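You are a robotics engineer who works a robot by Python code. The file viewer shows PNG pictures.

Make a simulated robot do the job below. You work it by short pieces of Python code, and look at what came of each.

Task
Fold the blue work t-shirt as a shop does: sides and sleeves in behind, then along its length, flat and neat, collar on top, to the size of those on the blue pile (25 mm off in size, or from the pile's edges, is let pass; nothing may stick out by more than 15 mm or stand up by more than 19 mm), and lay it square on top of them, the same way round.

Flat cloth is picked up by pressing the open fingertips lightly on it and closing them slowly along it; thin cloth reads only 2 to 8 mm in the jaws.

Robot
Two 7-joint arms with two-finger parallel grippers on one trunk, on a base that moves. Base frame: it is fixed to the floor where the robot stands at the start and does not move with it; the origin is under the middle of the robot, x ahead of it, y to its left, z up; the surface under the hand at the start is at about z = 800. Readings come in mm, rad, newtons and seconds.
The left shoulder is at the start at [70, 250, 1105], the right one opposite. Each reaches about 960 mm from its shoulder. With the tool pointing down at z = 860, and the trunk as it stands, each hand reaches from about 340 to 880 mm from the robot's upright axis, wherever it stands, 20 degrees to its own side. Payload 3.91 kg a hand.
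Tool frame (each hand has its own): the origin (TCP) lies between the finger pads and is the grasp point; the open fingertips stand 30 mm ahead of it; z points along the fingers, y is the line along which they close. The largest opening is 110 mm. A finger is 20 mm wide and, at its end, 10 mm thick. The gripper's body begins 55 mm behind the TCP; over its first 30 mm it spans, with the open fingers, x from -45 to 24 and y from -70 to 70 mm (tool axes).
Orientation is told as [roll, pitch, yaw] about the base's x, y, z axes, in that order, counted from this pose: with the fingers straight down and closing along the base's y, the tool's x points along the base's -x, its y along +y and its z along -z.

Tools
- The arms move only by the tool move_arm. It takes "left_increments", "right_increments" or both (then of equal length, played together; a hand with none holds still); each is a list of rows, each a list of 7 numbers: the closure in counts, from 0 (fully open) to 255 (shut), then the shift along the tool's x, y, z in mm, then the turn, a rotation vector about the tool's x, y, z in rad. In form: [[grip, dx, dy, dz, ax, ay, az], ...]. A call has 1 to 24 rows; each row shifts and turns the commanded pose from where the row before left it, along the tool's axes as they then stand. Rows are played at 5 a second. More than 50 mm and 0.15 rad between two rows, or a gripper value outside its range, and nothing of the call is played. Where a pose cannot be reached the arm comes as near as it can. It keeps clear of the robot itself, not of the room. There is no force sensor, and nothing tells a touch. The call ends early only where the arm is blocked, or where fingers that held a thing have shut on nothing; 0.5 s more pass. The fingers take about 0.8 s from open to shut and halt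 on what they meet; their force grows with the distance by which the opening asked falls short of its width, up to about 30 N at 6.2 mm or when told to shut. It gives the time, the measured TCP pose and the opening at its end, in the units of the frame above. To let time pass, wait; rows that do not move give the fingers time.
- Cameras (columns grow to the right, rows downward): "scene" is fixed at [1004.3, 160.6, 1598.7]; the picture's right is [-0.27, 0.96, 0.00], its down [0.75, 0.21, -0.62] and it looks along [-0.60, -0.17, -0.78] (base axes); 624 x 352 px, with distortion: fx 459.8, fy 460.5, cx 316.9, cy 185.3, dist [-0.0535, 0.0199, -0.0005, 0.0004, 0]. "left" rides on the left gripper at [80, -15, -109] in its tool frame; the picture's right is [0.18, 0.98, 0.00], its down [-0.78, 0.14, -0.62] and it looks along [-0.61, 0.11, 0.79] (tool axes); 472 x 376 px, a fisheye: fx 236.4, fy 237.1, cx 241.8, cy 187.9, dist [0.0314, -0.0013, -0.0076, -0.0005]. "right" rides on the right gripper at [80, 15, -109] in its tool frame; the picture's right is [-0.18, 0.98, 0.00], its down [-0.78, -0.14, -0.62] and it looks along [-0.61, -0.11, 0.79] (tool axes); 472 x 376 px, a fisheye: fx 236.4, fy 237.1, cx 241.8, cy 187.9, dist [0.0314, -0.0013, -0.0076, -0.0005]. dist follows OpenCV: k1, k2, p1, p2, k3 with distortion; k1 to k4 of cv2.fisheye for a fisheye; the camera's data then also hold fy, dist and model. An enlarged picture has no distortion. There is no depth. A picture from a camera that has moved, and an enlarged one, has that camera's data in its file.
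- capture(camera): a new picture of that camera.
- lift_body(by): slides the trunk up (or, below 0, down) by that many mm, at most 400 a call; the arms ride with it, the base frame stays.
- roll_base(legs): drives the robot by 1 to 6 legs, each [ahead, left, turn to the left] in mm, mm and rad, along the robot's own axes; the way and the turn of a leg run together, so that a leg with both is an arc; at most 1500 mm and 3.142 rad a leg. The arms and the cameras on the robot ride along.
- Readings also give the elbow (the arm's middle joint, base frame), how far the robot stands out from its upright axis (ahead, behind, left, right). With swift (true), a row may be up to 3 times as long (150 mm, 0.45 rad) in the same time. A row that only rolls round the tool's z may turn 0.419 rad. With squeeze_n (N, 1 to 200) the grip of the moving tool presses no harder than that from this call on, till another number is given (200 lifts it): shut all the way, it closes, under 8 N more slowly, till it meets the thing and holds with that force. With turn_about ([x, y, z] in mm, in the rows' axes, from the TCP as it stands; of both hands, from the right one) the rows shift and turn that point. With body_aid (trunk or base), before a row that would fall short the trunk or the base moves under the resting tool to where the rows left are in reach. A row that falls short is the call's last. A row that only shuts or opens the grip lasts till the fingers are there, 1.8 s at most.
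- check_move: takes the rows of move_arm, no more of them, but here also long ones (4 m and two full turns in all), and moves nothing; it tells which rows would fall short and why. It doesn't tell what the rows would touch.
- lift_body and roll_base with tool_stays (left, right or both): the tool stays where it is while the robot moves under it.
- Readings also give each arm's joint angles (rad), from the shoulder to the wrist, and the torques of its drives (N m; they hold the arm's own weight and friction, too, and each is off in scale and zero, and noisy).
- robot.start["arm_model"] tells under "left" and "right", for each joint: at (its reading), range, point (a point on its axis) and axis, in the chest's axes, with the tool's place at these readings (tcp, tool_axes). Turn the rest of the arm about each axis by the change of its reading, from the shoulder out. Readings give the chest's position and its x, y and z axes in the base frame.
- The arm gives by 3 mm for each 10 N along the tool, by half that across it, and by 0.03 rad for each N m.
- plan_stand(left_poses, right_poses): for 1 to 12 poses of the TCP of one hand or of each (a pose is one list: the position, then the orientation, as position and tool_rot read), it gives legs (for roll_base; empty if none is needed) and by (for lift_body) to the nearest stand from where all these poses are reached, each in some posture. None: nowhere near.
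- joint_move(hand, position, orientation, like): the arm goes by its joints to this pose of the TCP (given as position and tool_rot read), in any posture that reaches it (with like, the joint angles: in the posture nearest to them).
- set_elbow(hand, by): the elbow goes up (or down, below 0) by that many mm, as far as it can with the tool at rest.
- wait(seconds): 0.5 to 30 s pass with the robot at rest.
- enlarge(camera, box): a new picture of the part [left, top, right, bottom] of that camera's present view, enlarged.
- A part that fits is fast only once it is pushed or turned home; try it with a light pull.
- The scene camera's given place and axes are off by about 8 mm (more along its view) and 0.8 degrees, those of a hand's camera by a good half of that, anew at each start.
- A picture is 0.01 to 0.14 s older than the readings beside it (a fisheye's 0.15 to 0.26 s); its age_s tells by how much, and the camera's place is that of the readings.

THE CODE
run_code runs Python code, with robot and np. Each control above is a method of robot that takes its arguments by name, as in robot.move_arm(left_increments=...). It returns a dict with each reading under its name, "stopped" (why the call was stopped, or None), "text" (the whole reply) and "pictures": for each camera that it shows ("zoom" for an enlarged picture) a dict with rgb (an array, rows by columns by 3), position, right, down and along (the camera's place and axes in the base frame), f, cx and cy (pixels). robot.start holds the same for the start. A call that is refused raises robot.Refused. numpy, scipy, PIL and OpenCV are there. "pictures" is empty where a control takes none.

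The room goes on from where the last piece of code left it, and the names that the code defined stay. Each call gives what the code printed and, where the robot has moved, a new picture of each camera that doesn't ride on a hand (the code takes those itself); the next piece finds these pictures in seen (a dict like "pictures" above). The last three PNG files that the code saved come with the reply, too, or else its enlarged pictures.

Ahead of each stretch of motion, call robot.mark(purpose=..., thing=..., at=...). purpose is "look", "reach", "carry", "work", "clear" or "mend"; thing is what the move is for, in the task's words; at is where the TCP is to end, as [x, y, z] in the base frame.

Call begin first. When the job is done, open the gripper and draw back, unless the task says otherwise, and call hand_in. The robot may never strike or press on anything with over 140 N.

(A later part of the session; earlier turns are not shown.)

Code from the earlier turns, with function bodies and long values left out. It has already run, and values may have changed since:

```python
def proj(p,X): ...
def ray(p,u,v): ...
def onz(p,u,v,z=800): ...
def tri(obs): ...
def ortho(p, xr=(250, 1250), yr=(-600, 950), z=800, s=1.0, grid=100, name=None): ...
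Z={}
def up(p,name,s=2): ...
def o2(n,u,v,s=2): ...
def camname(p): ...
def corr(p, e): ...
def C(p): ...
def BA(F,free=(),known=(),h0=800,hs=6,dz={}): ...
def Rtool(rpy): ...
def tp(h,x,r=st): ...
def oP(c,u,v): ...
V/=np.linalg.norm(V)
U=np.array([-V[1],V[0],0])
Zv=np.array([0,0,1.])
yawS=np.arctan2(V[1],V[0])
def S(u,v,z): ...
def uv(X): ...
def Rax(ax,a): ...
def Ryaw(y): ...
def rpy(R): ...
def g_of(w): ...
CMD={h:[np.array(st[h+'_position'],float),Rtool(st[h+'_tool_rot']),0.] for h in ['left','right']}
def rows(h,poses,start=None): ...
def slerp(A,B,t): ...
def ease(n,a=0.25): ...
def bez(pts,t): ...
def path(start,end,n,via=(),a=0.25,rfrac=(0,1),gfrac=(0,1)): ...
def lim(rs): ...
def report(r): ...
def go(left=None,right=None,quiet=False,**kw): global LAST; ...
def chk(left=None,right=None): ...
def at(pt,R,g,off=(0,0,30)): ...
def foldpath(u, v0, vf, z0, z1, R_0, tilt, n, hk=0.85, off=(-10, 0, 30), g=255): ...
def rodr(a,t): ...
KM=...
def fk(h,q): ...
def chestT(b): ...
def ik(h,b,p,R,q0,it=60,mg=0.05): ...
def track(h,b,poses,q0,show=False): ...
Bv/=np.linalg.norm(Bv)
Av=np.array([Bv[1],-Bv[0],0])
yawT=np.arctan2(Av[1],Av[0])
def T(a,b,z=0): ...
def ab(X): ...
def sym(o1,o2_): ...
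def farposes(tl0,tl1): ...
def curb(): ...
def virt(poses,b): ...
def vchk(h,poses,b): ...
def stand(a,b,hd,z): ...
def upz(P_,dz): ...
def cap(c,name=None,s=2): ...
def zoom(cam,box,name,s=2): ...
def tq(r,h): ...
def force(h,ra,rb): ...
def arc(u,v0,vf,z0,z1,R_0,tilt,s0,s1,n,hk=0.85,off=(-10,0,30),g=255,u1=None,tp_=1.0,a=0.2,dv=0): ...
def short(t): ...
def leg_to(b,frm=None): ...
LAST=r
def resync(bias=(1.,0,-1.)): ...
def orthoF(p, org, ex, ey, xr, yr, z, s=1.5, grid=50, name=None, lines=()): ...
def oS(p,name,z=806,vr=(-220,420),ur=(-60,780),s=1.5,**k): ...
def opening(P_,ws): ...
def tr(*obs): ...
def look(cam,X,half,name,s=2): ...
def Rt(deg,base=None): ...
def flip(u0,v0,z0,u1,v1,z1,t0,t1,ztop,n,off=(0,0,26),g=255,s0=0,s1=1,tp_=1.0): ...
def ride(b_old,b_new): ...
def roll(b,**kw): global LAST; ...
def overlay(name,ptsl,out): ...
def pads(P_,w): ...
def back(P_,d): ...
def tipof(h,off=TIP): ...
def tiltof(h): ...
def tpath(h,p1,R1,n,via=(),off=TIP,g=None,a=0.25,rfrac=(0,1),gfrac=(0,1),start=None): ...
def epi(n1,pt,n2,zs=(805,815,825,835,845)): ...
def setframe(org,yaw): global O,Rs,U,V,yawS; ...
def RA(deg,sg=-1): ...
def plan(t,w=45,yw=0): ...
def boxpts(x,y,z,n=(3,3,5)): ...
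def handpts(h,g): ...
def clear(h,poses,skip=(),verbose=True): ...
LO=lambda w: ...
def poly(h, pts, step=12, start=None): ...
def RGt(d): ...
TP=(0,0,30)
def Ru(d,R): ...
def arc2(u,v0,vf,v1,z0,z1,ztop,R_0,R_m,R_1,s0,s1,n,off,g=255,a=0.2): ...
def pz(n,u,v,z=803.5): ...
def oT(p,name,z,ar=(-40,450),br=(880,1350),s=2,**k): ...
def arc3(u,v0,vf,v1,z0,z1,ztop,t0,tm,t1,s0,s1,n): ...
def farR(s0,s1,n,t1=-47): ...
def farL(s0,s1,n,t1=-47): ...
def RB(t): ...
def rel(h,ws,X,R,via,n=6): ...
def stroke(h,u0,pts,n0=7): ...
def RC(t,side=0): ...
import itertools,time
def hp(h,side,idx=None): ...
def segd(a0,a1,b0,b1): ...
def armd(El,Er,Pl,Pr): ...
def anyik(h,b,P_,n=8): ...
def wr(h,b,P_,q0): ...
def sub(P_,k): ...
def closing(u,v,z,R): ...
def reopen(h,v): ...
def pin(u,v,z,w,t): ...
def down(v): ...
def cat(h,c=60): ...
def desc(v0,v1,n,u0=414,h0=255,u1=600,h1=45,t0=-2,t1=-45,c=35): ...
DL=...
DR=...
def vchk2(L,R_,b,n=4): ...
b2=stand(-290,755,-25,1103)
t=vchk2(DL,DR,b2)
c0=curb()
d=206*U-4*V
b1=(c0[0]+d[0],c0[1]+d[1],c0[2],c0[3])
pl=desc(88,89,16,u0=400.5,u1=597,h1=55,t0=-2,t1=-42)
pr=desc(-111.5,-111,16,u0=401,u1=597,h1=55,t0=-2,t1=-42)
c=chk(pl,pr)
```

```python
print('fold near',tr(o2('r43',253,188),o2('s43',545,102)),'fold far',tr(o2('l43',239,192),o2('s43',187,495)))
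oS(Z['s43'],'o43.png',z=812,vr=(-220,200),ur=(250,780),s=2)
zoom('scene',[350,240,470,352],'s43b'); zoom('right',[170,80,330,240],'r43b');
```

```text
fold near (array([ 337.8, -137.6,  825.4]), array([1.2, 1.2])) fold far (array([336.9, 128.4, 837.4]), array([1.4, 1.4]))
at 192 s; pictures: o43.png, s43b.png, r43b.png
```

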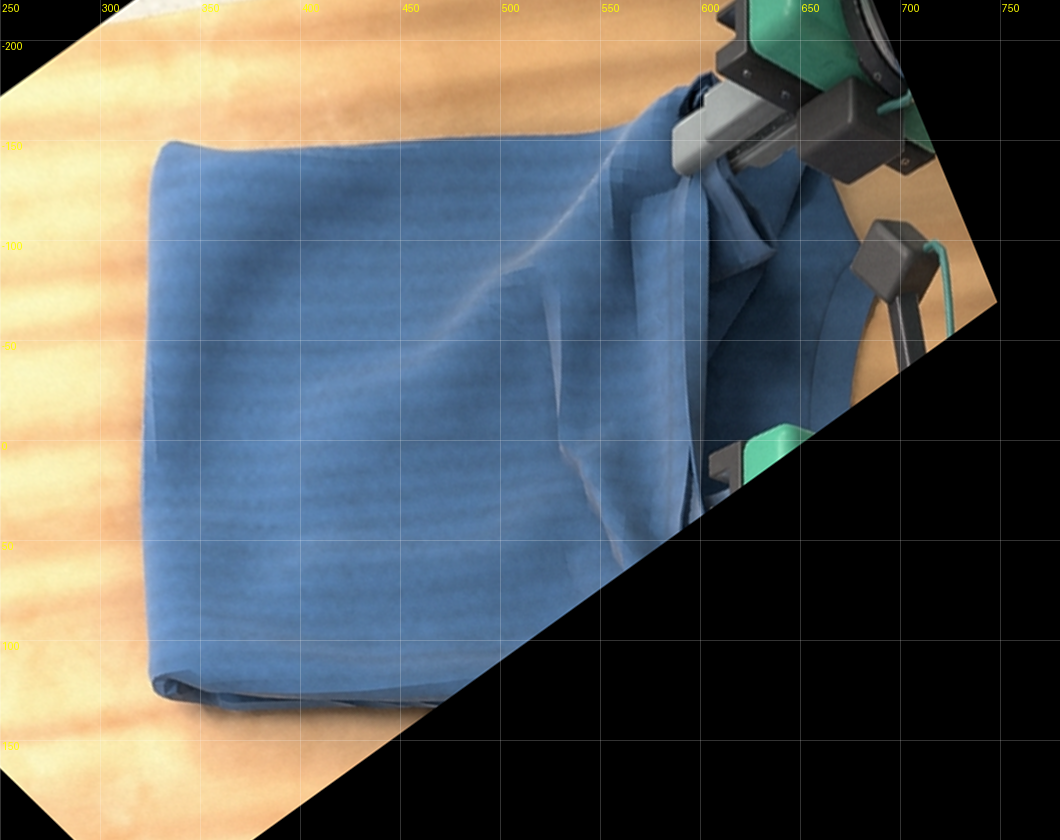

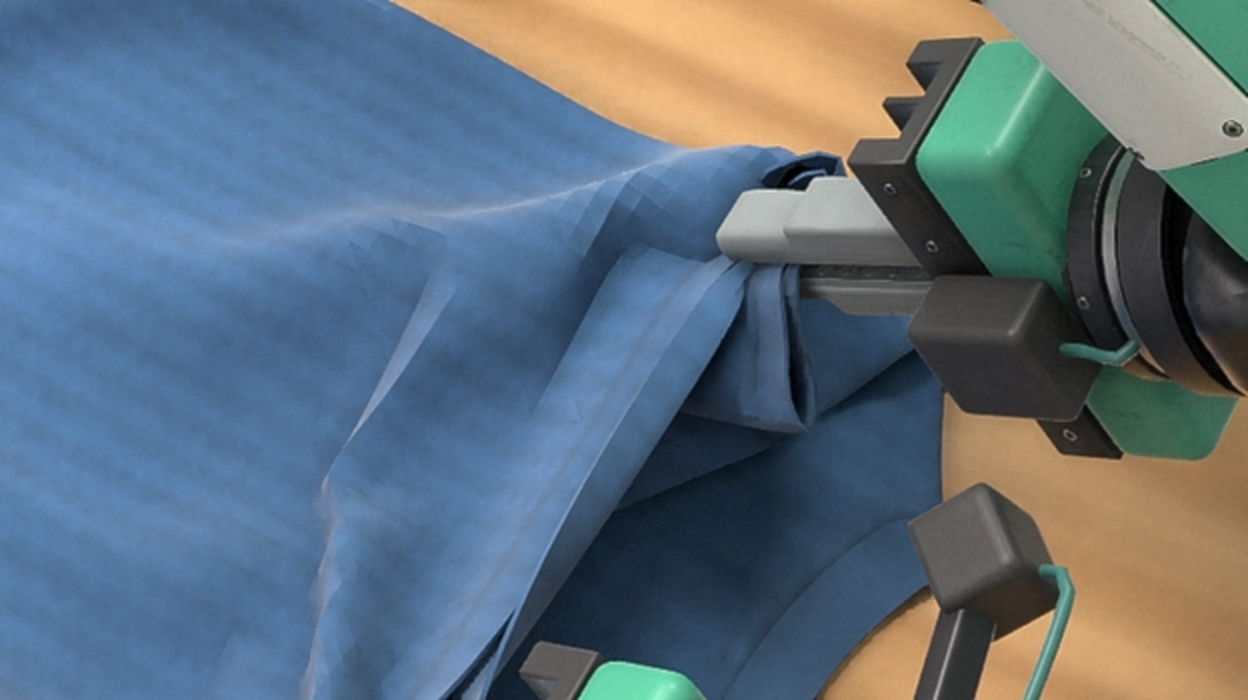

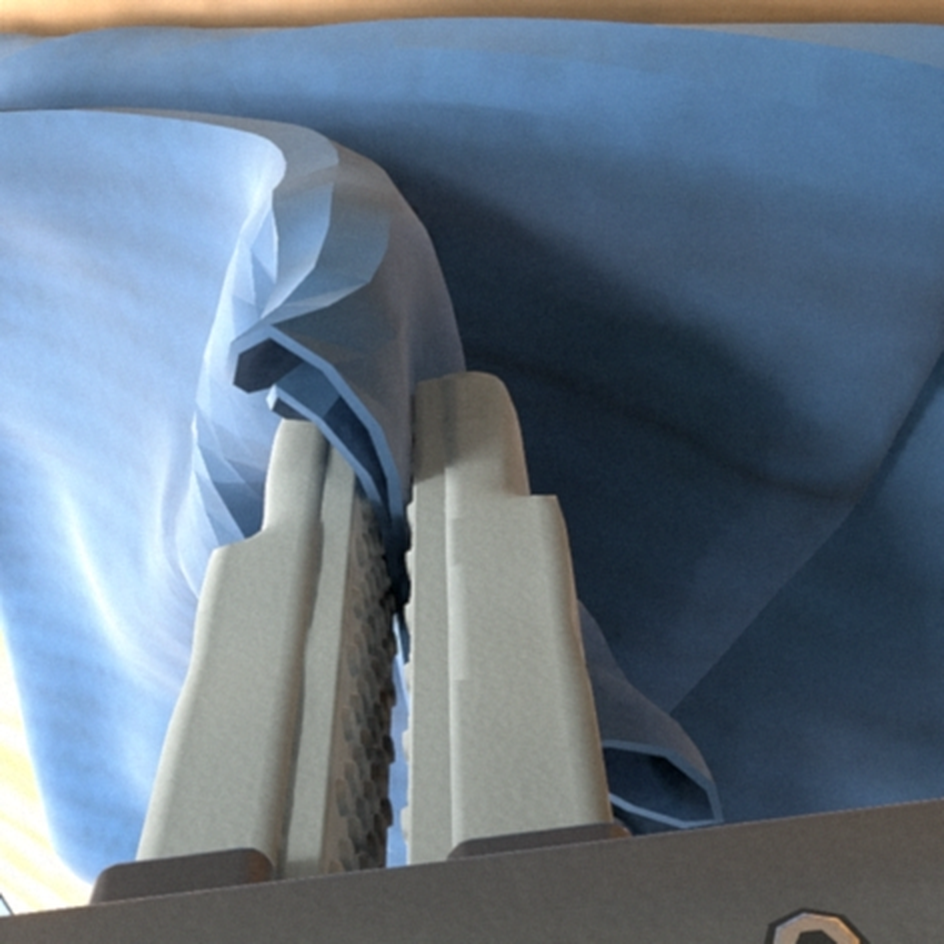

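```python
print('near flap tip',tr(o2('s43b',808,431),o2('r43b',721,822)))
print('near side corner',tr(o2('s43b',835,156),o2('r43b',268,326)))
zoom('left',[200,40,340,180],'l43b'); look('scene',S(600,40,840),45,'s43c')
print(uv(tipof('left',TP)),uv(tipof('right',TP)))
```

```text
near flap tip (array([639.5, -71.5, 857.2]), array([0.5, 0.5]))
near side corner (array([ 609.4, -139.9,  880.8]), array([0.5, 0.5]))
[597.   89.  858.5] [ 597.  -111.   858.5]
at 192 s; pictures: l43b.png, s43c.png
```

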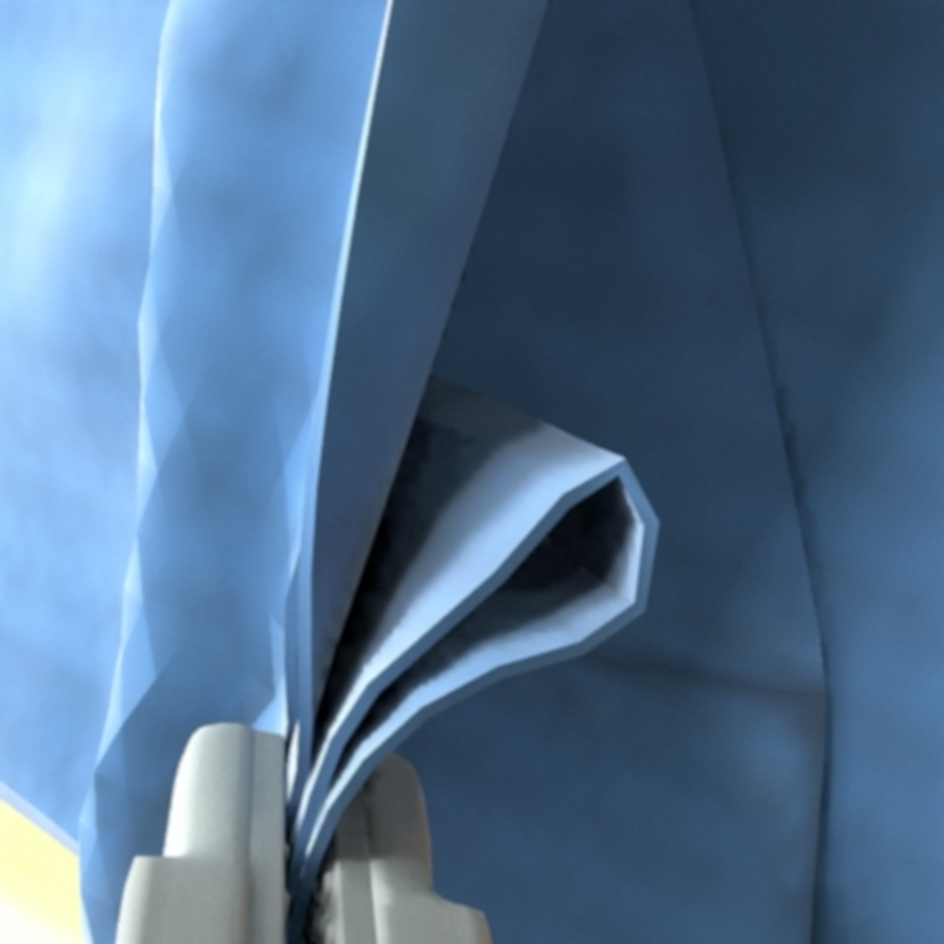

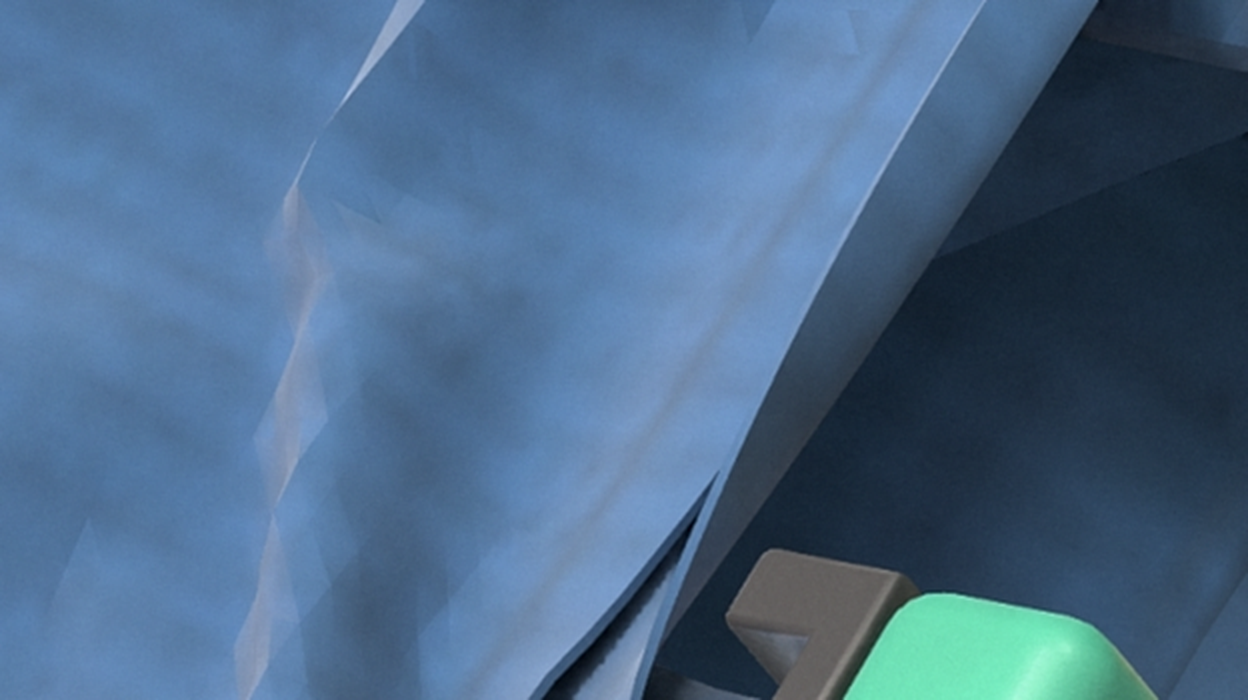

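```python
pl=tpath('left',S(626,88,824),RC(-52),7,off=TP); pr=tpath('right',S(626,-111,824),RC(-52),7,off=TP)
clear('left',pl); clear('right',pr); c=chk(pl,pr)
if 'every row' in c['text']:
    robot.mark(purpose='work',thing='fold the blue t-shirt along its length',at=[float(x) for x in pl[-1][0]])
    r=go(pl,pr); cap('left','l44'); zoom('scene',[190,190,490,352],'s44'); oS(Z['s44'],'o44.png',z=818,vr=(-220,200),ur=(250,780),s=2)
```

```text
left clear: {'finger/table': (13.9, 6), 'body/table': (18.6, 6), 'finger/drawer': (39.9, 6)}
right clear: {'finger/table': (13.9, 6), 'body/table': (18.6, 6), 'finger/drawer': (39.9, 6)}
every row is in reach
left pos [789.7 237.4 842.7] err [0.5 2.  0.2] roterr(mrad) [ 0.5 -0.2 -2.7] grip 3.5 elbow [689.1, 718.0, 948.9]
    q [1.054, 0.661, -1.152, 1.527, 1.834, -0.977, 0.663] tq [29.56, 2.74, 12.34, 2.47, 0.59, 0.07, -0.18]
right pos [602.2 304.9 843.1] err [0.1 1.6 0.6] roterr(mrad) [ 0.8 -2.4 -0.7] grip 4.4 elbow [513.0, 159.1, 1154.1]
    q [1.737, -0.344, -2.119, 1.412, -1.312, 1.916, -1.599] tq [16.9, 1.19, 5.68, -2.92, 0.04, 0.59, 0.05]
clock 193.5 stopped None base [162.5, 432.1, -0.44] chest [164.1, 434.9, 1102.7]
at 194 s; pictures: scene, l44.png, s44.png, o44.png
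```

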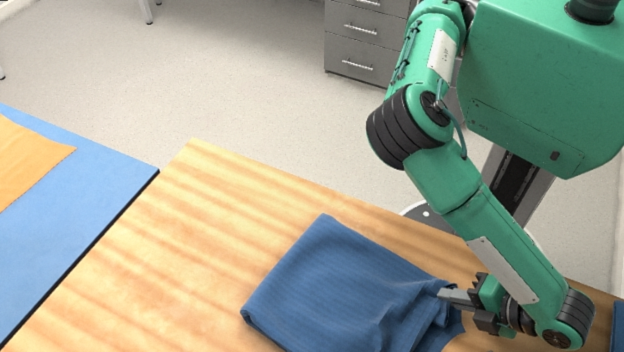

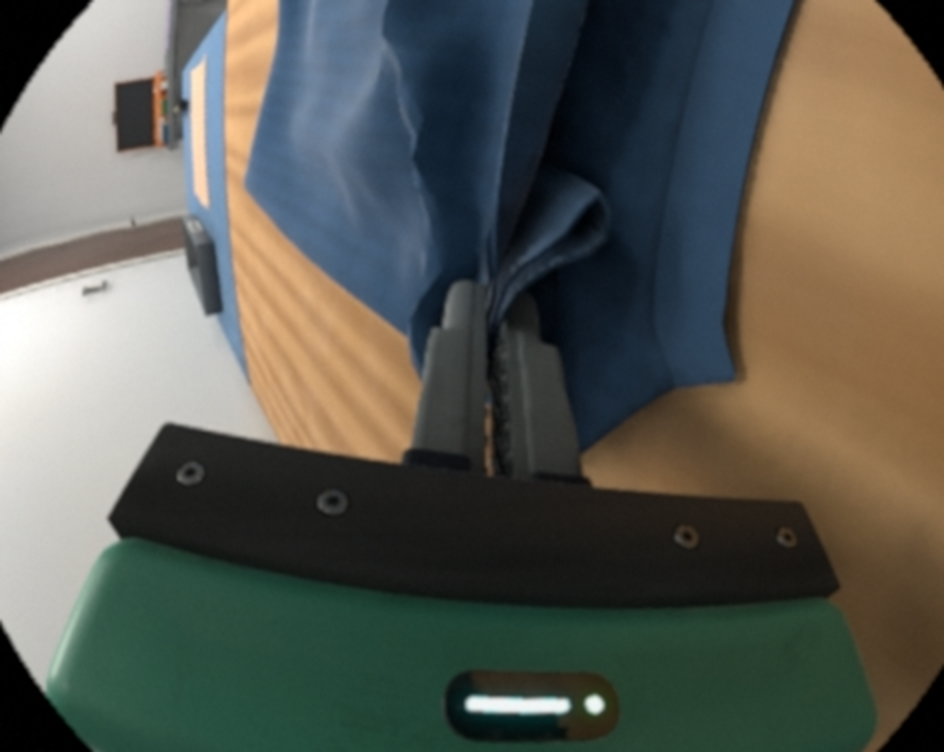

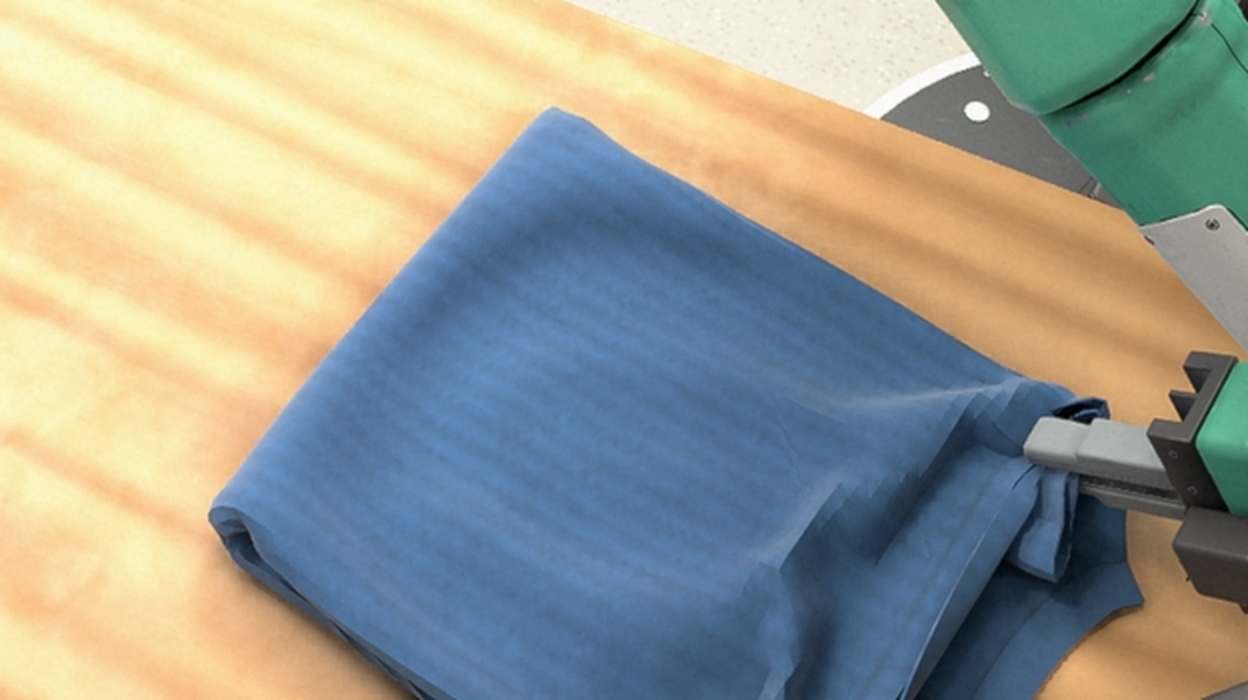

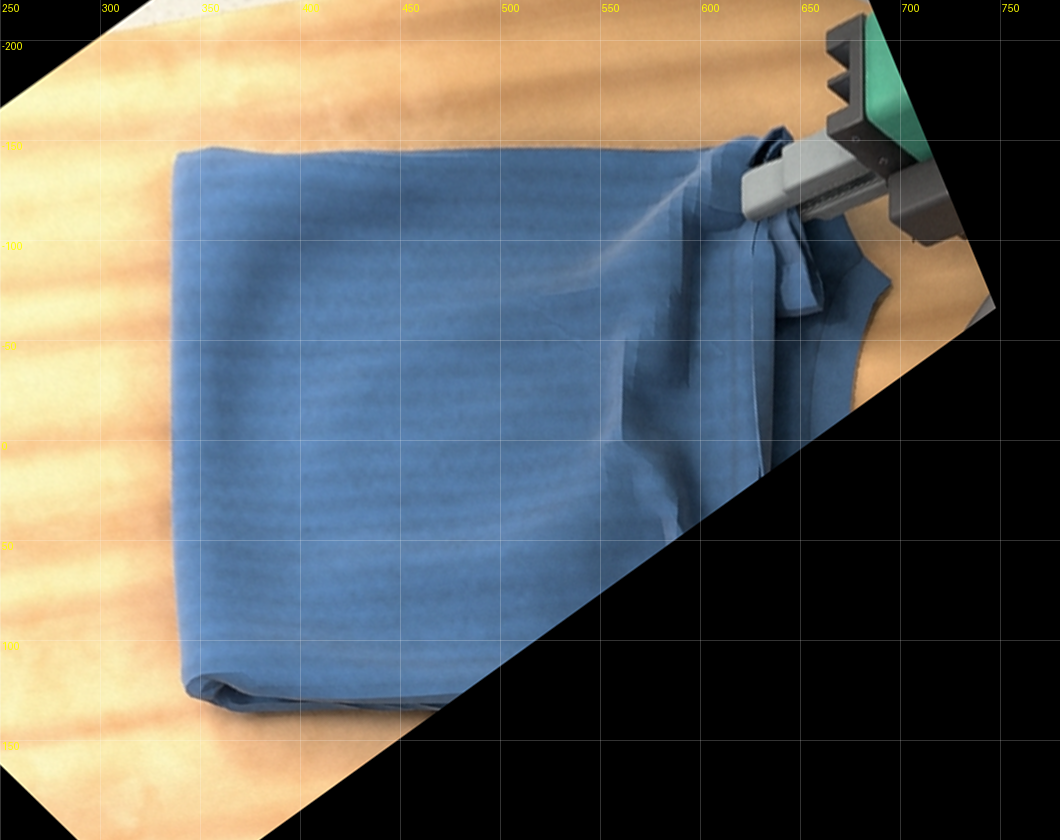

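```python
def rel2(h,v):
    e=CMD[h]; low=tipof(h,(0,2,30))
    o=[at(low,e[1],g_of(w),(0,w/2,30)) for w in (14,22,26)]
    return o+tpath(h,S(672,v,900),RC(-25),9,start=o[-1],off=TP,via=[S(670,v,832),S(680,v,860)],rfrac=(0,.9))
pl,pr=rel2('left',88),rel2('right',-111)
clear('left',pl); clear('right',pr); c=chk(pl,pr)
if 'every row' in c['text']:
    robot.mark(purpose='clear',thing='hem of the blue t-shirt',at=[float(x) for x in pl[-1][0]])
    r=go(pl,pr); cap('left','l45'); cap('right','r45'); zoom('scene',[190,190,490,352],'s45')
```

```text
left clear: {'finger/table': (13.5, 1), 'finger/drawer': (39.5, 1), 'body/table': (22.5, 0)}
right clear: {'finger/table': (13.5, 1), 'finger/drawer': (39.5, 1), 'body/table': (22.5, 0)}
every row is in reach
left pos [802.1 270.  927.7] err [1.  1.7 0.5] roterr(mrad) [-1.3 -1.7  1.3] grip 25.5 elbow [720.1, 697.1, 1048.0]
    q [1.384, 0.649, -1.297, 1.578, 1.656, -1.363, 0.981] tq [31.44, 0.38, 12.51, 0.68, 0.35, 0.05, -0.12]
right pos [614.7 337.8 927.5] err [0.6 1.6 0.3] roterr(mrad) [-0.9  2.4  1.3] grip 26.4 elbow [491.9, 90.0, 1207.9]
    q [1.854, -0.152, -1.843, 1.576, -1.292, 1.703, -1.588] tq [16.78, 3.16, 6.38, -2.57, 0.04, 0.31, 0.05]
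clock 197.1 stopped None base [162.5, 432.1, -0.44] chest [164.2, 434.7, 1103.2]
at 197 s; pictures: scene, l45.png, r45.png, s45.png
```

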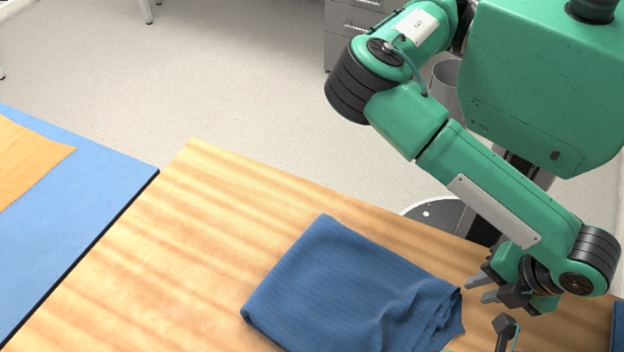

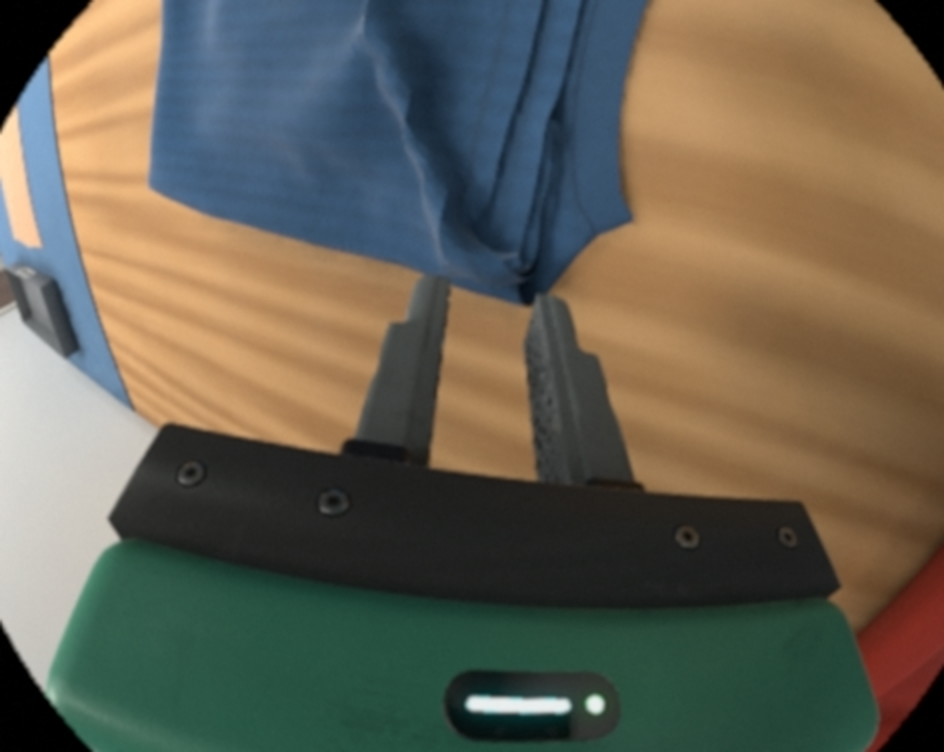

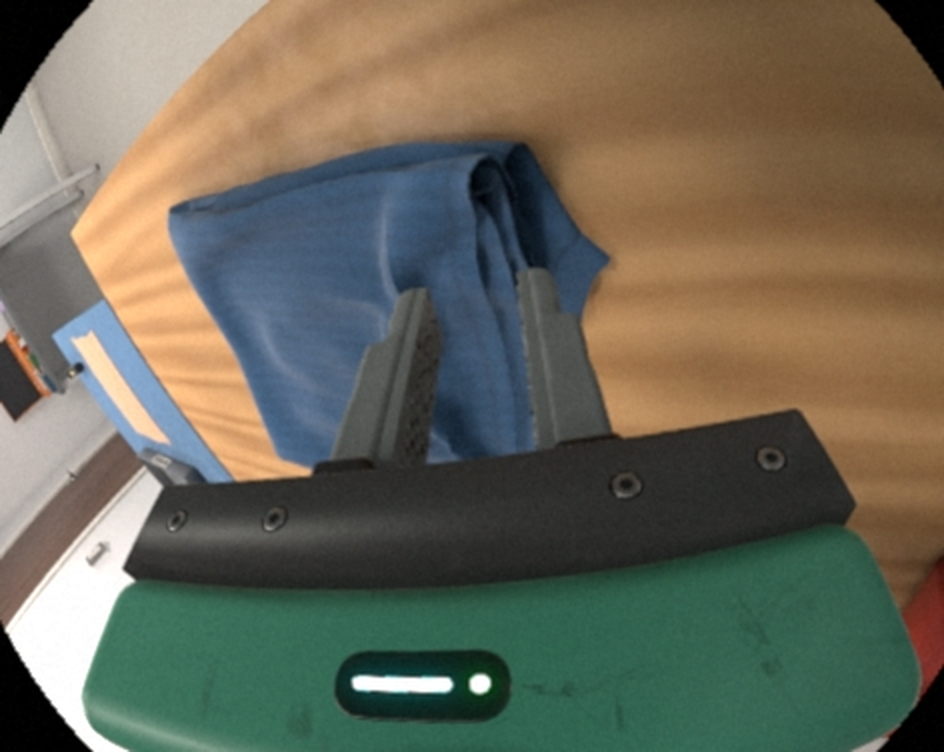

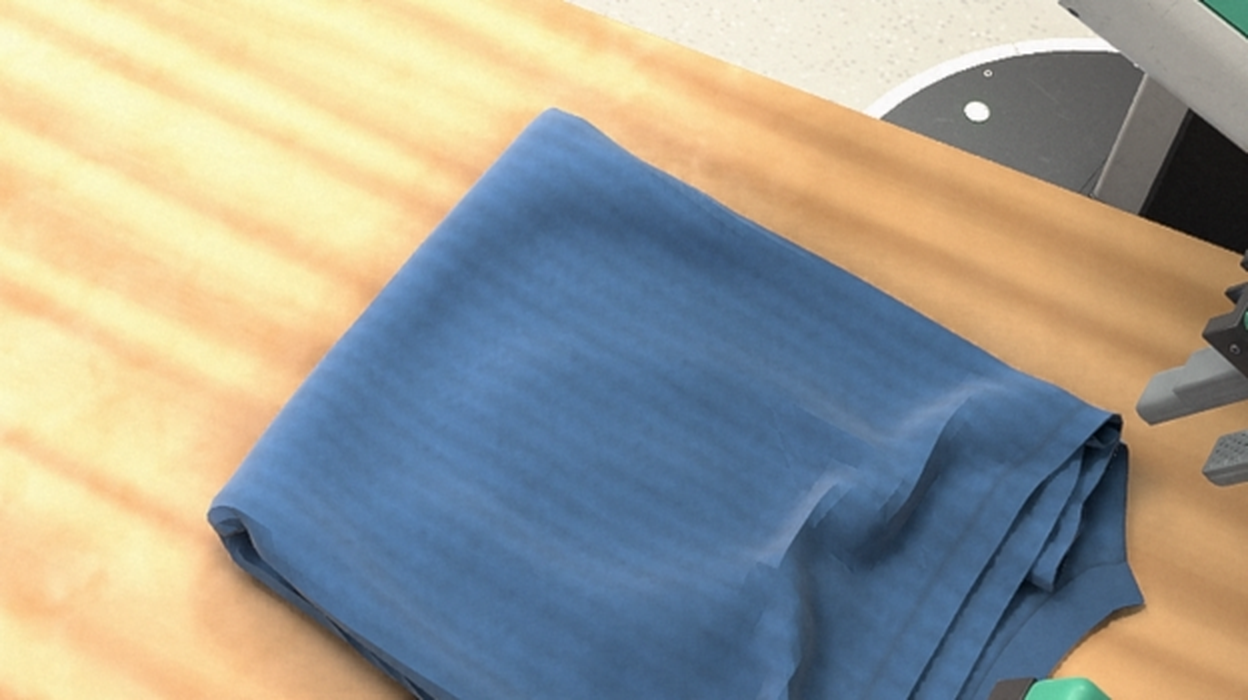

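```python
YP=yawT+np.pi/2
def RP(t,dy=0): return Rax(Zv,YP+dy-yawS)@RC(-t)
print(RP(60)[:,2]@Av,RP(0)[:,0]@Bv)
LP=[(380,1190,20),(370,1130,22),(280,1092,30),(200,1015,40),(125,938,52),(57,853,62),(10,860,62)]
def lp(b_): return [at(T(a_,b_,z),RP(t),255,TP) for a_,z,t in LP]
PL,PR=lp(1118+95),lp(1118-95)
qL=np.array(LAST['left_joint angles']); qR=np.array(LAST['right_joint angles'])
sL=[qL,np.array([1.2,0.3,-0.4,1.5,0.5,-1.0,0.5]),np.array([0.9,0.2,-0.2,1.6,1.2,-0.8,0.0])]
res=[]
t0=time.time()
for a_ in (-400,-480,-560):
  for hd in (-10,5,20,35):
    for bb in (700,780,860,940):
      for cz in (1200,1300):
        b=stand(a_,bb,hd,cz)
        w2,q2,E2=track('right',b,PR,qR)
        if w2>5: continue
        for k,q0 in enumerate(sL):
            w,q,E=track('left',b,PL,q0)
            if w>5: continue
            bm=max(ab(p)[1] for e in E for p in e[:5])
            res.append((round(bm),a_,bb,hd,cz,k,int(armd(E,E2,PL,PR).min()),np.round(q,2).tolist(),np.round(q2,2).tolist()))
res.sort(key=lambda x:x[0])
print(len(res),time.time()-t0)
for r_ in res[:40]: print(r_)
```

```text
0.8660254037844386 -1.0000000000000002
0 9.364585399627686
at 197 s; pictures: none, as the robot has not moved
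```

```python
for st in [(-480,860,5,1250),(-480,780,20,1250),(-560,940,-10,1250),(-400,940,-10,1300)]:
    b=stand(*st)
    for h,P_,q0 in (('left',PL,qL),('right',PR,qR)):
        out=[];q=q0
        for p,R,g in P_:
            q,ep,er,ps=ik(h,b,p,R,q); out.append(int(ep+200*er))
        print(st,h,out,np.round(q,2).tolist(),[int(anyik(h,b,x,8)[0]) for x in P_])
print(KM['left']['pt'],KM['left']['tcp'])
```

```text
(-480, 860, 5, 1250) left [29, 23, 120, 238, 336, 353, 391] [0.66, 0.18, -0.49, 0.08, 2.81, -1.01, -0.88] [29, 3, 0, 0, 0, 0, 0]
(-480, 860, 5, 1250) right [458, 326, 190, 0, 0, 0, 0] [1.63, -0.33, -2.48, 1.81, -2.37, 1.62, -1.96] [1, 0, 0, 0, 0, 0, 0]
(-480, 780, 20, 1250) left [119, 94, 0, 0, 0, 0, 0] [0.85, 0.83, -1.45, 1.85, -0.06, -0.56, 2.82] [111, 86, 0, 0, 0, 0, 0]
(-480, 780, 20, 1250) right [316, 281, 127, 0, 0, 0, 0] [1.61, -0.21, -2.46, 1.75, -2.26, 1.67, -1.94] [0, 0, 0, 0, 0, 0, 0]
(-560, 940, -10, 1250) left [37, 11, 0, 0, 0, 0, 0] [0.31, 0.95, -0.96, 2.1, -0.28, -0.99, 2.95] [37, 11, 0, 0, 0, 0, 0]
(-560, 940, -10, 1250) right [514, 272, 156, 15, 0, 0, 0] [1.64, -0.3, -2.49, 1.71, -2.58, 1.41, -2.14] [105, 82, 0, 0, 0, 0, 0]
(-400, 940, -10, 1300) left [0, 0, 0, 0, 0, 0, 0] [-0.42, 0.86, -0.58, 2.25, -0.7, -0.88, 2.95] [0, 0, 0, 0, 0, 0, 0]
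(-400, 940, -10, 1300) right [404, 371, 129, 0, 0, 0, 0] [1.35, -0.35, -2.47, 1.85, -2.69, 1.82, -2.08] [0, 0, 0, 0, 0, 0, 0]
[[ 66.1 174.5   0.5]
 [ 66.1 250.1   0.5]
 [140.7 338.   33.9]
 [329.  529.7 115.2]
 [416.  449.9 137.6]
 [570.1 254.1 172.3]
 [570.6 254.4 117.3]] [571.7 254.9 -17.7]
at 197 s; pictures: none, as the robot has not moved
```

```python
def RPl(t,ln): return RP(t)@Rax(np.array([0,1.,0]),np.radians(ln))
print('lean sign',RPl(0,-20)[:,2]@Bv)
def worst_elbow(ps):
    s,e,w=ps[1],ps[3],ps[5]; n=(w-s)/np.linalg.norm(w-s); c=s+n*((e-s)@n); r=np.linalg.norm(e-c)
    return ab(c)[1]+r*np.sqrt(max(0,1-(n@Bv)**2))
LP=[(380,1165,30),(280,1092,35),(170,985,43),(57,853,55),(10,865,52)]
def lp(b_,ln): return [at(T(a_,b_,z),RPl(t,ln),255,TP) for a_,z,t in LP]
sR=[np.array([1.5,0.3,-1.8,1.6,-1.5,1.2,-1.6]),np.array([1.0,0.2,-1.2,1.4,-1.5,1.2,-1.2])]
sL=[np.array([1.4,0.5,-1.3,1.4,1.6,-1.3,1.0]),np.array([1.0,0.5,-1.3,1.4,1.0,-1.0,1.6])]
def fit(h,b,P_,seeds_):
    best=None
    for q0 in seeds_:
        q=q0; E=[]; w=0; mg=9
        for p,R,g in P_:
            q,ep,er,ps=ik(h,b,p,R,q,it=30); w=max(w,ep+200*er); E.append(ps)
            if w>25: break
        if best is None or w<best[0]: best=(w,q,np.array(E))
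        if w<3: break
    return best
res=[]; t0=time.time()
for ln in (0,-20):
  PL,PR=lp(1118+80,ln),lp(1118-105,ln)
  for cz in (1250,1350,1450):
    for hd in (10,25,40,55):
      for a_ in (-220,-280,-340,-400):
        for bb in (620,690,760,830):
            b=stand(a_,bb,hd,cz)
            w,q,E=fit('left',b,PL,sL)
            if w>3: continue
            we=max(worst_elbow(e) for e in E)
            if we>1330: continue
            w2,q2,E2=fit('right',b,PR,sR)
            if w2>3: continue
            res.append((round(we),ln,a_,bb,hd,cz,int(armd(E,E2,PL,PR).min()),np.round(q,2).tolist(),np.round(q2,2).tolist()))
res.sort(key=lambda x:x[0]); print(len(res),time.time()-t0)
for r_ in res[:25]: print(r_)
print([r_ for r_ in res if r_[1]==0][:6])
```

```text
lean sign 0.3420201433256687
33 8.324438571929932
(1197, -20, -280, 620, 40, 1450, 173, [0.62, 0.64, -1.43, 1.44, -0.35, -0.44, 2.76], [1.0, -0.16, -2.3, 1.31, -2.73, 1.65, -1.93])
(1208, -20, -220, 620, 40, 1450, 173, [0.52, 0.76, -1.36, 1.54, -0.43, -0.41, 2.79], [0.97, -0.3, -2.36, 1.25, -2.64, 1.69, -1.88])
(1216, 0, -220, 620, 40, 1450, 180, [0.91, 0.78, -1.86, 1.41, 1.24, 0.11, 1.45], [0.88, -0.35, -2.17, 0.99, -2.48, 1.78, -2.08])
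(1224, -20, -280, 620, 40, 1350, 173, [0.82, 0.77, -1.55, 1.71, -0.11, -0.59, 2.67], [1.2, -0.14, -2.25, 1.6, -2.59, 1.78, -1.91])
(1225, -20, -340, 620, 25, 1450, 174, [0.49, 0.79, -1.28, 1.5, -0.42, -0.53, 2.9], [1.04, -0.32, -2.41, 1.16, -2.73, 1.43, -2.05])
(1230, -20, -220, 620, 40, 1350, 173, [0.73, 0.9, -1.5, 1.81, -0.19, -0.56, 2.69], [1.2, -0.28, -2.29, 1.54, -2.49, 1.81, -1.84])
(1234, 0, -220, 620, 40, 1350, 181, [0.85, 0.94, -1.56, 1.68, 1.05, -0.16, 1.57], [1.17, -0.35, -2.2, 1.3, -2.19, 1.87, -1.94])
(1235, 0, -220, 620, 40, 1250, 180, [0.93, 1.05, -1.46, 1.89, 1.08, -0.35, 1.62], [1.42, -0.35, -2.14, 1.51, -1.97, 1.92, -1.88])
(1235, -20, -220, 620, 40, 1250, 173, [0.94, 1.01, -1.56, 2.03, 0.06, -0.67, 2.58], [1.42, -0.28, -2.19, 1.75, -2.31, 1.88, -1.81])
(1235, -20, -280, 620, 40, 1250, 173, [1.01, 0.86, -1.6, 1.92, 0.12, -0.71, 2.58], [1.41, -0.13, -2.17, 1.8, -2.42, 1.86, -1.89])
(1258, -20, -280, 690, 40, 1450, 173, [0.64, 0.62, -1.57, 1.56, -0.44, -0.62, 2.89], [0.98, -0.08, -2.34, 1.5, -2.78, 1.76, -1.83])
(1259, -20, -280, 620, 25, 1350, 174, [0.61, 1.07, -1.42, 1.87, -0.31, -0.66, 2.92], [1.17, -0.35, -2.27, 1.44, -2.65, 1.67, -2.06])
(1266, -20, -220, 620, 25, 1250, 174, [0.79, 1.34, -1.55, 2.17, -0.2, -0.7, 2.91], [1.14, -0.35, -2.01, 1.61, -2.73, 1.96, -2.23])
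(1270, -20, -220, 690, 40, 1450, 173, [0.53, 0.75, -1.5, 1.66, -0.53, -0.59, 2.9], [0.93, -0.19, -2.35, 1.45, -2.74, 1.82, -1.81])
(1273, 0, -280, 690, 40, 1450, 179, [0.64, 0.68, -1.45, 1.47, 0.49, -0.17, 1.97], [1.03, -0.2, -2.33, 1.32, -2.34, 1.76, -1.86])
(1283, 0, -220, 690, 40, 1450, 184, [0.56, 0.8, -1.42, 1.57, 0.41, -0.13, 2.01], [0.99, -0.33, -2.37, 1.25, -2.26, 1.78, -1.82])
(1283, -20, -340, 690, 25, 1450, 174, [0.45, 0.74, -1.32, 1.6, -0.46, -0.69, 2.9], [1.06, -0.23, -2.45, 1.39, -2.78, 1.54, -1.93])
(1287, -20, -280, 690, 40, 1350, 173, [0.86, 0.73, -1.7, 1.83, -0.22, -0.77, 2.82], [1.14, -0.04, -2.25, 1.78, -2.69, 1.92, -1.85])
(1295, -20, -220, 690, 40, 1350, 173, [0.78, 0.86, -1.67, 1.93, -0.31, -0.74, 2.84], [1.13, -0.2, -2.29, 1.72, -2.57, 1.95, -1.76])
(1295, -20, -280, 690, 25, 1450, 174, [0.28, 0.83, -1.2, 1.7, -0.55, -0.66, 2.92], [0.99, -0.3, -2.43, 1.37, -2.78, 1.63, -1.94])
(1297, 0, -280, 690, 40, 1350, 181, [0.77, 0.8, -1.48, 1.74, 0.51, -0.33, 2.06], [1.23, -0.17, -2.25, 1.59, -2.21, 1.88, -1.8])
(1300, 0, -340, 690, 25, 1450, 184, [0.43, 0.81, -1.19, 1.53, 0.15, -0.21, 2.31], [1.05, -0.35, -2.42, 1.17, -2.39, 1.61, -2.05])
(1302, 0, -220, 690, 40, 1350, 184, [0.7, 0.94, -1.46, 1.84, 0.46, -0.28, 2.07], [1.21, -0.31, -2.28, 1.53, -2.11, 1.89, -1.74])
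(1302, -20, -280, 690, 40, 1250, 173, [1.04, 0.8, -1.72, 2.05, -0.0, -0.89, 2.72], [1.4, -0.09, -2.22, 1.99, -2.42, 1.96, -1.74])
(1305, 0, -220, 690, 40, 1250, 184, [0.88, 1.04, -1.48, 2.05, 0.63, -0.42, 2.05], [1.43, -0.31, -2.17, 1.73, -1.93, 1.96, -1.69])
[(1216, 0, -220, 620, 40, 1450, 180, [0.91, 0.78, -1.86, 1.41, 1.24, 0.11, 1.45], [0.88, -0.35, -2.17, 0.99, -2.48, 1.78, -2.08]), (1234, 0, -220, 620, 40, 1350, 181, [0.85, 0.94, -1.56, 1.68, 1.05, -0.16, 1.57], [1.17, -0.35, -2.2, 1.3, -2.19, 1.87, -1.94]), (1235, 0, -220, 620, 40, 1250, 180, [0.93, 1.05, -1.46, 1.89, 1.08, -0.35, 1.62], [1.42, -0.35, -2.14, 1.51, -1.97, 1.92, -1.88]), (1273, 0, -280, 690, 40, 1450, 179, [0.64, 0.68, -1.45, 1.47, 0.49, -0.17, 1.97], [1.03, -0.2, -2.33, 1.32, -2.34, 1.76, -1.86]), (1283, 0, -220, 690, 40, 1450, 184, [0.56, 0.8, -1.42, 1.57, 0.41, -0.13, 2.01], [0.99, -0.33, -2.37, 1.25, -2.26, 1.78, -1.82]), (1297, 0, -280, 690, 40, 1350, 181, [0.77, 0.8, -1.48, 1.74, 0.51, -0.33, 2.06], [1.23, -0.17, -2.25, 1.59, -2.21, 1.88, -1.8])]
at 197 s; pictures: none, as the robot has not moved
```

```python
LN=-20
def RCl(t): return RC(t)@Rax(np.array([0,1.,0]),np.radians(LN))
fvL,fvR=75,-110
def chestpose(P_,b): return virt(P_,b)
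for st3,st4 in [((-285,605,-25,1103),(-285,605,40,1300)),((-300,590,-20,1103),(-300,590,38,1300))]:
    b3,b4=stand(*st3),stand(*st4)
    seqs={}
    for h,v,b_ in (('left',fvL,1118+82),('right',fvR,1118-103)):
        A=[at(S(360,v,890),RCl(10),255,TP),at(S(355,v,808),RCl(10),255,TP),at(S(375,v,810),RCl(28),255,TP),at(S(450,v,950),RCl(0),255,TP),at(S(520,v,1060),RCl(-15),255,TP)]
        Bq=[at(T(a_,b_,z),RPl(t,LN),255,TP) for a_,z,t in [(340,1230,25),(380,1165,30),(370,1130,30),(280,1092,35),(200,1015,41),(125,938,48),(57,853,55),(10,865,52),(0,930,40)]]
        A,Bq=virt(A,b3),virt(Bq,b4)
        seqs[h]=path(CMD[h],A[0],2,a=1e-3)+A[1:]+path(A[-1],Bq[0],4,a=1e-3)+Bq[1:]
    print(st3,st4,robot.check_move(left_increments=rows('left',seqs['left']),right_increments=rows('right',seqs['right']))['text'][:600])
print(robot.plan_stand(left_poses=[[float(x) for x in np.r_[T(300,700,2000),0,0,0]]]))
```

```text
(-285, 605, -25, 1103) (-285, 605, 40, 1300) left hand would fall short: row 11 (row 11: joint 2 at its end (1 is at the shoulder); short by 7.0 mm and 0.0 rad; another posture of the arm reaches the last pose; with body_aid the robot looks for a place from which the rows are in reach)
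(-300, 590, -20, 1103) (-300, 590, 38, 1300) left hand would fall short: row 11, 12 (row 11: the arm is stretched; short by 71.0 mm and 0.087 rad; another posture of the arm reaches the last pose; with body_aid the robot looks for a place from which the rows are in reach)
{'stopped': None, 'text': 'legs: None\nby: None', 'legs': None, 'by': None, 'pictures': {}}
at 197 s; pictures: scene
```

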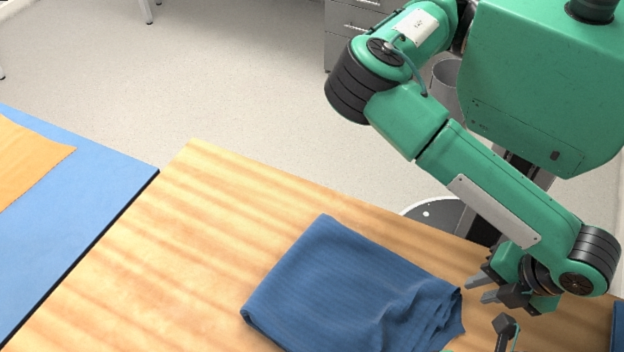

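```python
b3=stand(-278,615,-25,1103)
robot.mark(purpose='reach',thing='fold edge of the folded blue t-shirt',at=[float(x) for x in S(352,fvL,900)])
r=roll(b3); resync((0,0,-0.5))
pl=tpath('left',S(352,fvL,880),RCl(10),11,via=[S(400,fvL,915)],off=TP,g=g_of(50)); pr=tpath('right',S(350,fvR,880),RCl(10),11,via=[S(400,fvR,915)],off=TP,g=g_of(50))
print(lim(rows('left',pl))); clear('left',pl); clear('right',pr); c=chk(pl,pr)
if 'every row' in c['text']:
    r=go(pl,pr); rfree=r; cap('left','l46'); cap('right','r46'); zoom('scene',[190,190,490,352],'s46')
```

```text
left pos [790.9 138.9 927.7] err [ 4.9 -0.6  0.5] roterr(mrad) [-1.3 -1.7 -3.7] grip 25.5 elbow [710.1, 566.0, 1047.1]
    q [1.384, 0.651, -1.297, 1.58, 1.656, -1.361, 0.983] tq [31.79, 0.64, 12.32, 0.81, 0.33, 0.01, -0.12]
right pos [603.9 206.7 927.2] err [ 5.1 -0.2  0. ] roterr(mrad) [-0.9  2.4 -3.7] grip 26.4 elbow [482.0, -42.1, 1207.0]
    q [1.852, -0.154, -1.843, 1.576, -1.29, 1.703, -1.588] tq [17.3, 3.23, 6.43, -3.28, 0.01, 0.4, 0.04]
clock 199.0 stopped None base [146.9, 301.4, -0.437] chest [153.4, 303.4, 1103.3]
stand [-283.8  615.7] -25.038255647216975
(np.float64(24.9), np.float64(0.077))
left clear: {}
right clear: {}
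every row is in reach
left pos [664.9 -41.9 908.1] err [ 0.8 -0.8  0.3] roterr(mrad) [-0.1 -3.7  4.9] grip 50.6 elbow [673.0, 314.1, 1107.0]
    q [1.581, 0.009, -1.63, 1.424, 1.222, -1.66, 1.475] tq [32.16, 0.05, 11.8, -0.47, -0.17, -0.33, -0.15]
right pos [489.6  19.1 908. ] err [ 0.1 -1.1  0.2] roterr(mrad) [-3.1 -3.5  2.9] grip 50.4 elbow [266.0, -313.1, 1174.0]
    q [1.824, 0.744, -1.902, 2.419, -1.948, 1.175, -1.443] tq [13.61, -2.09, 5.7, -0.62, -0.25, -0.07, 0.05]
clock 202.5 stopped None base [146.9, 301.5, -0.437] chest [152.2, 300.5, 1103.8]
at 203 s; pictures: scene, l46.png, r46.png, s46.png
```

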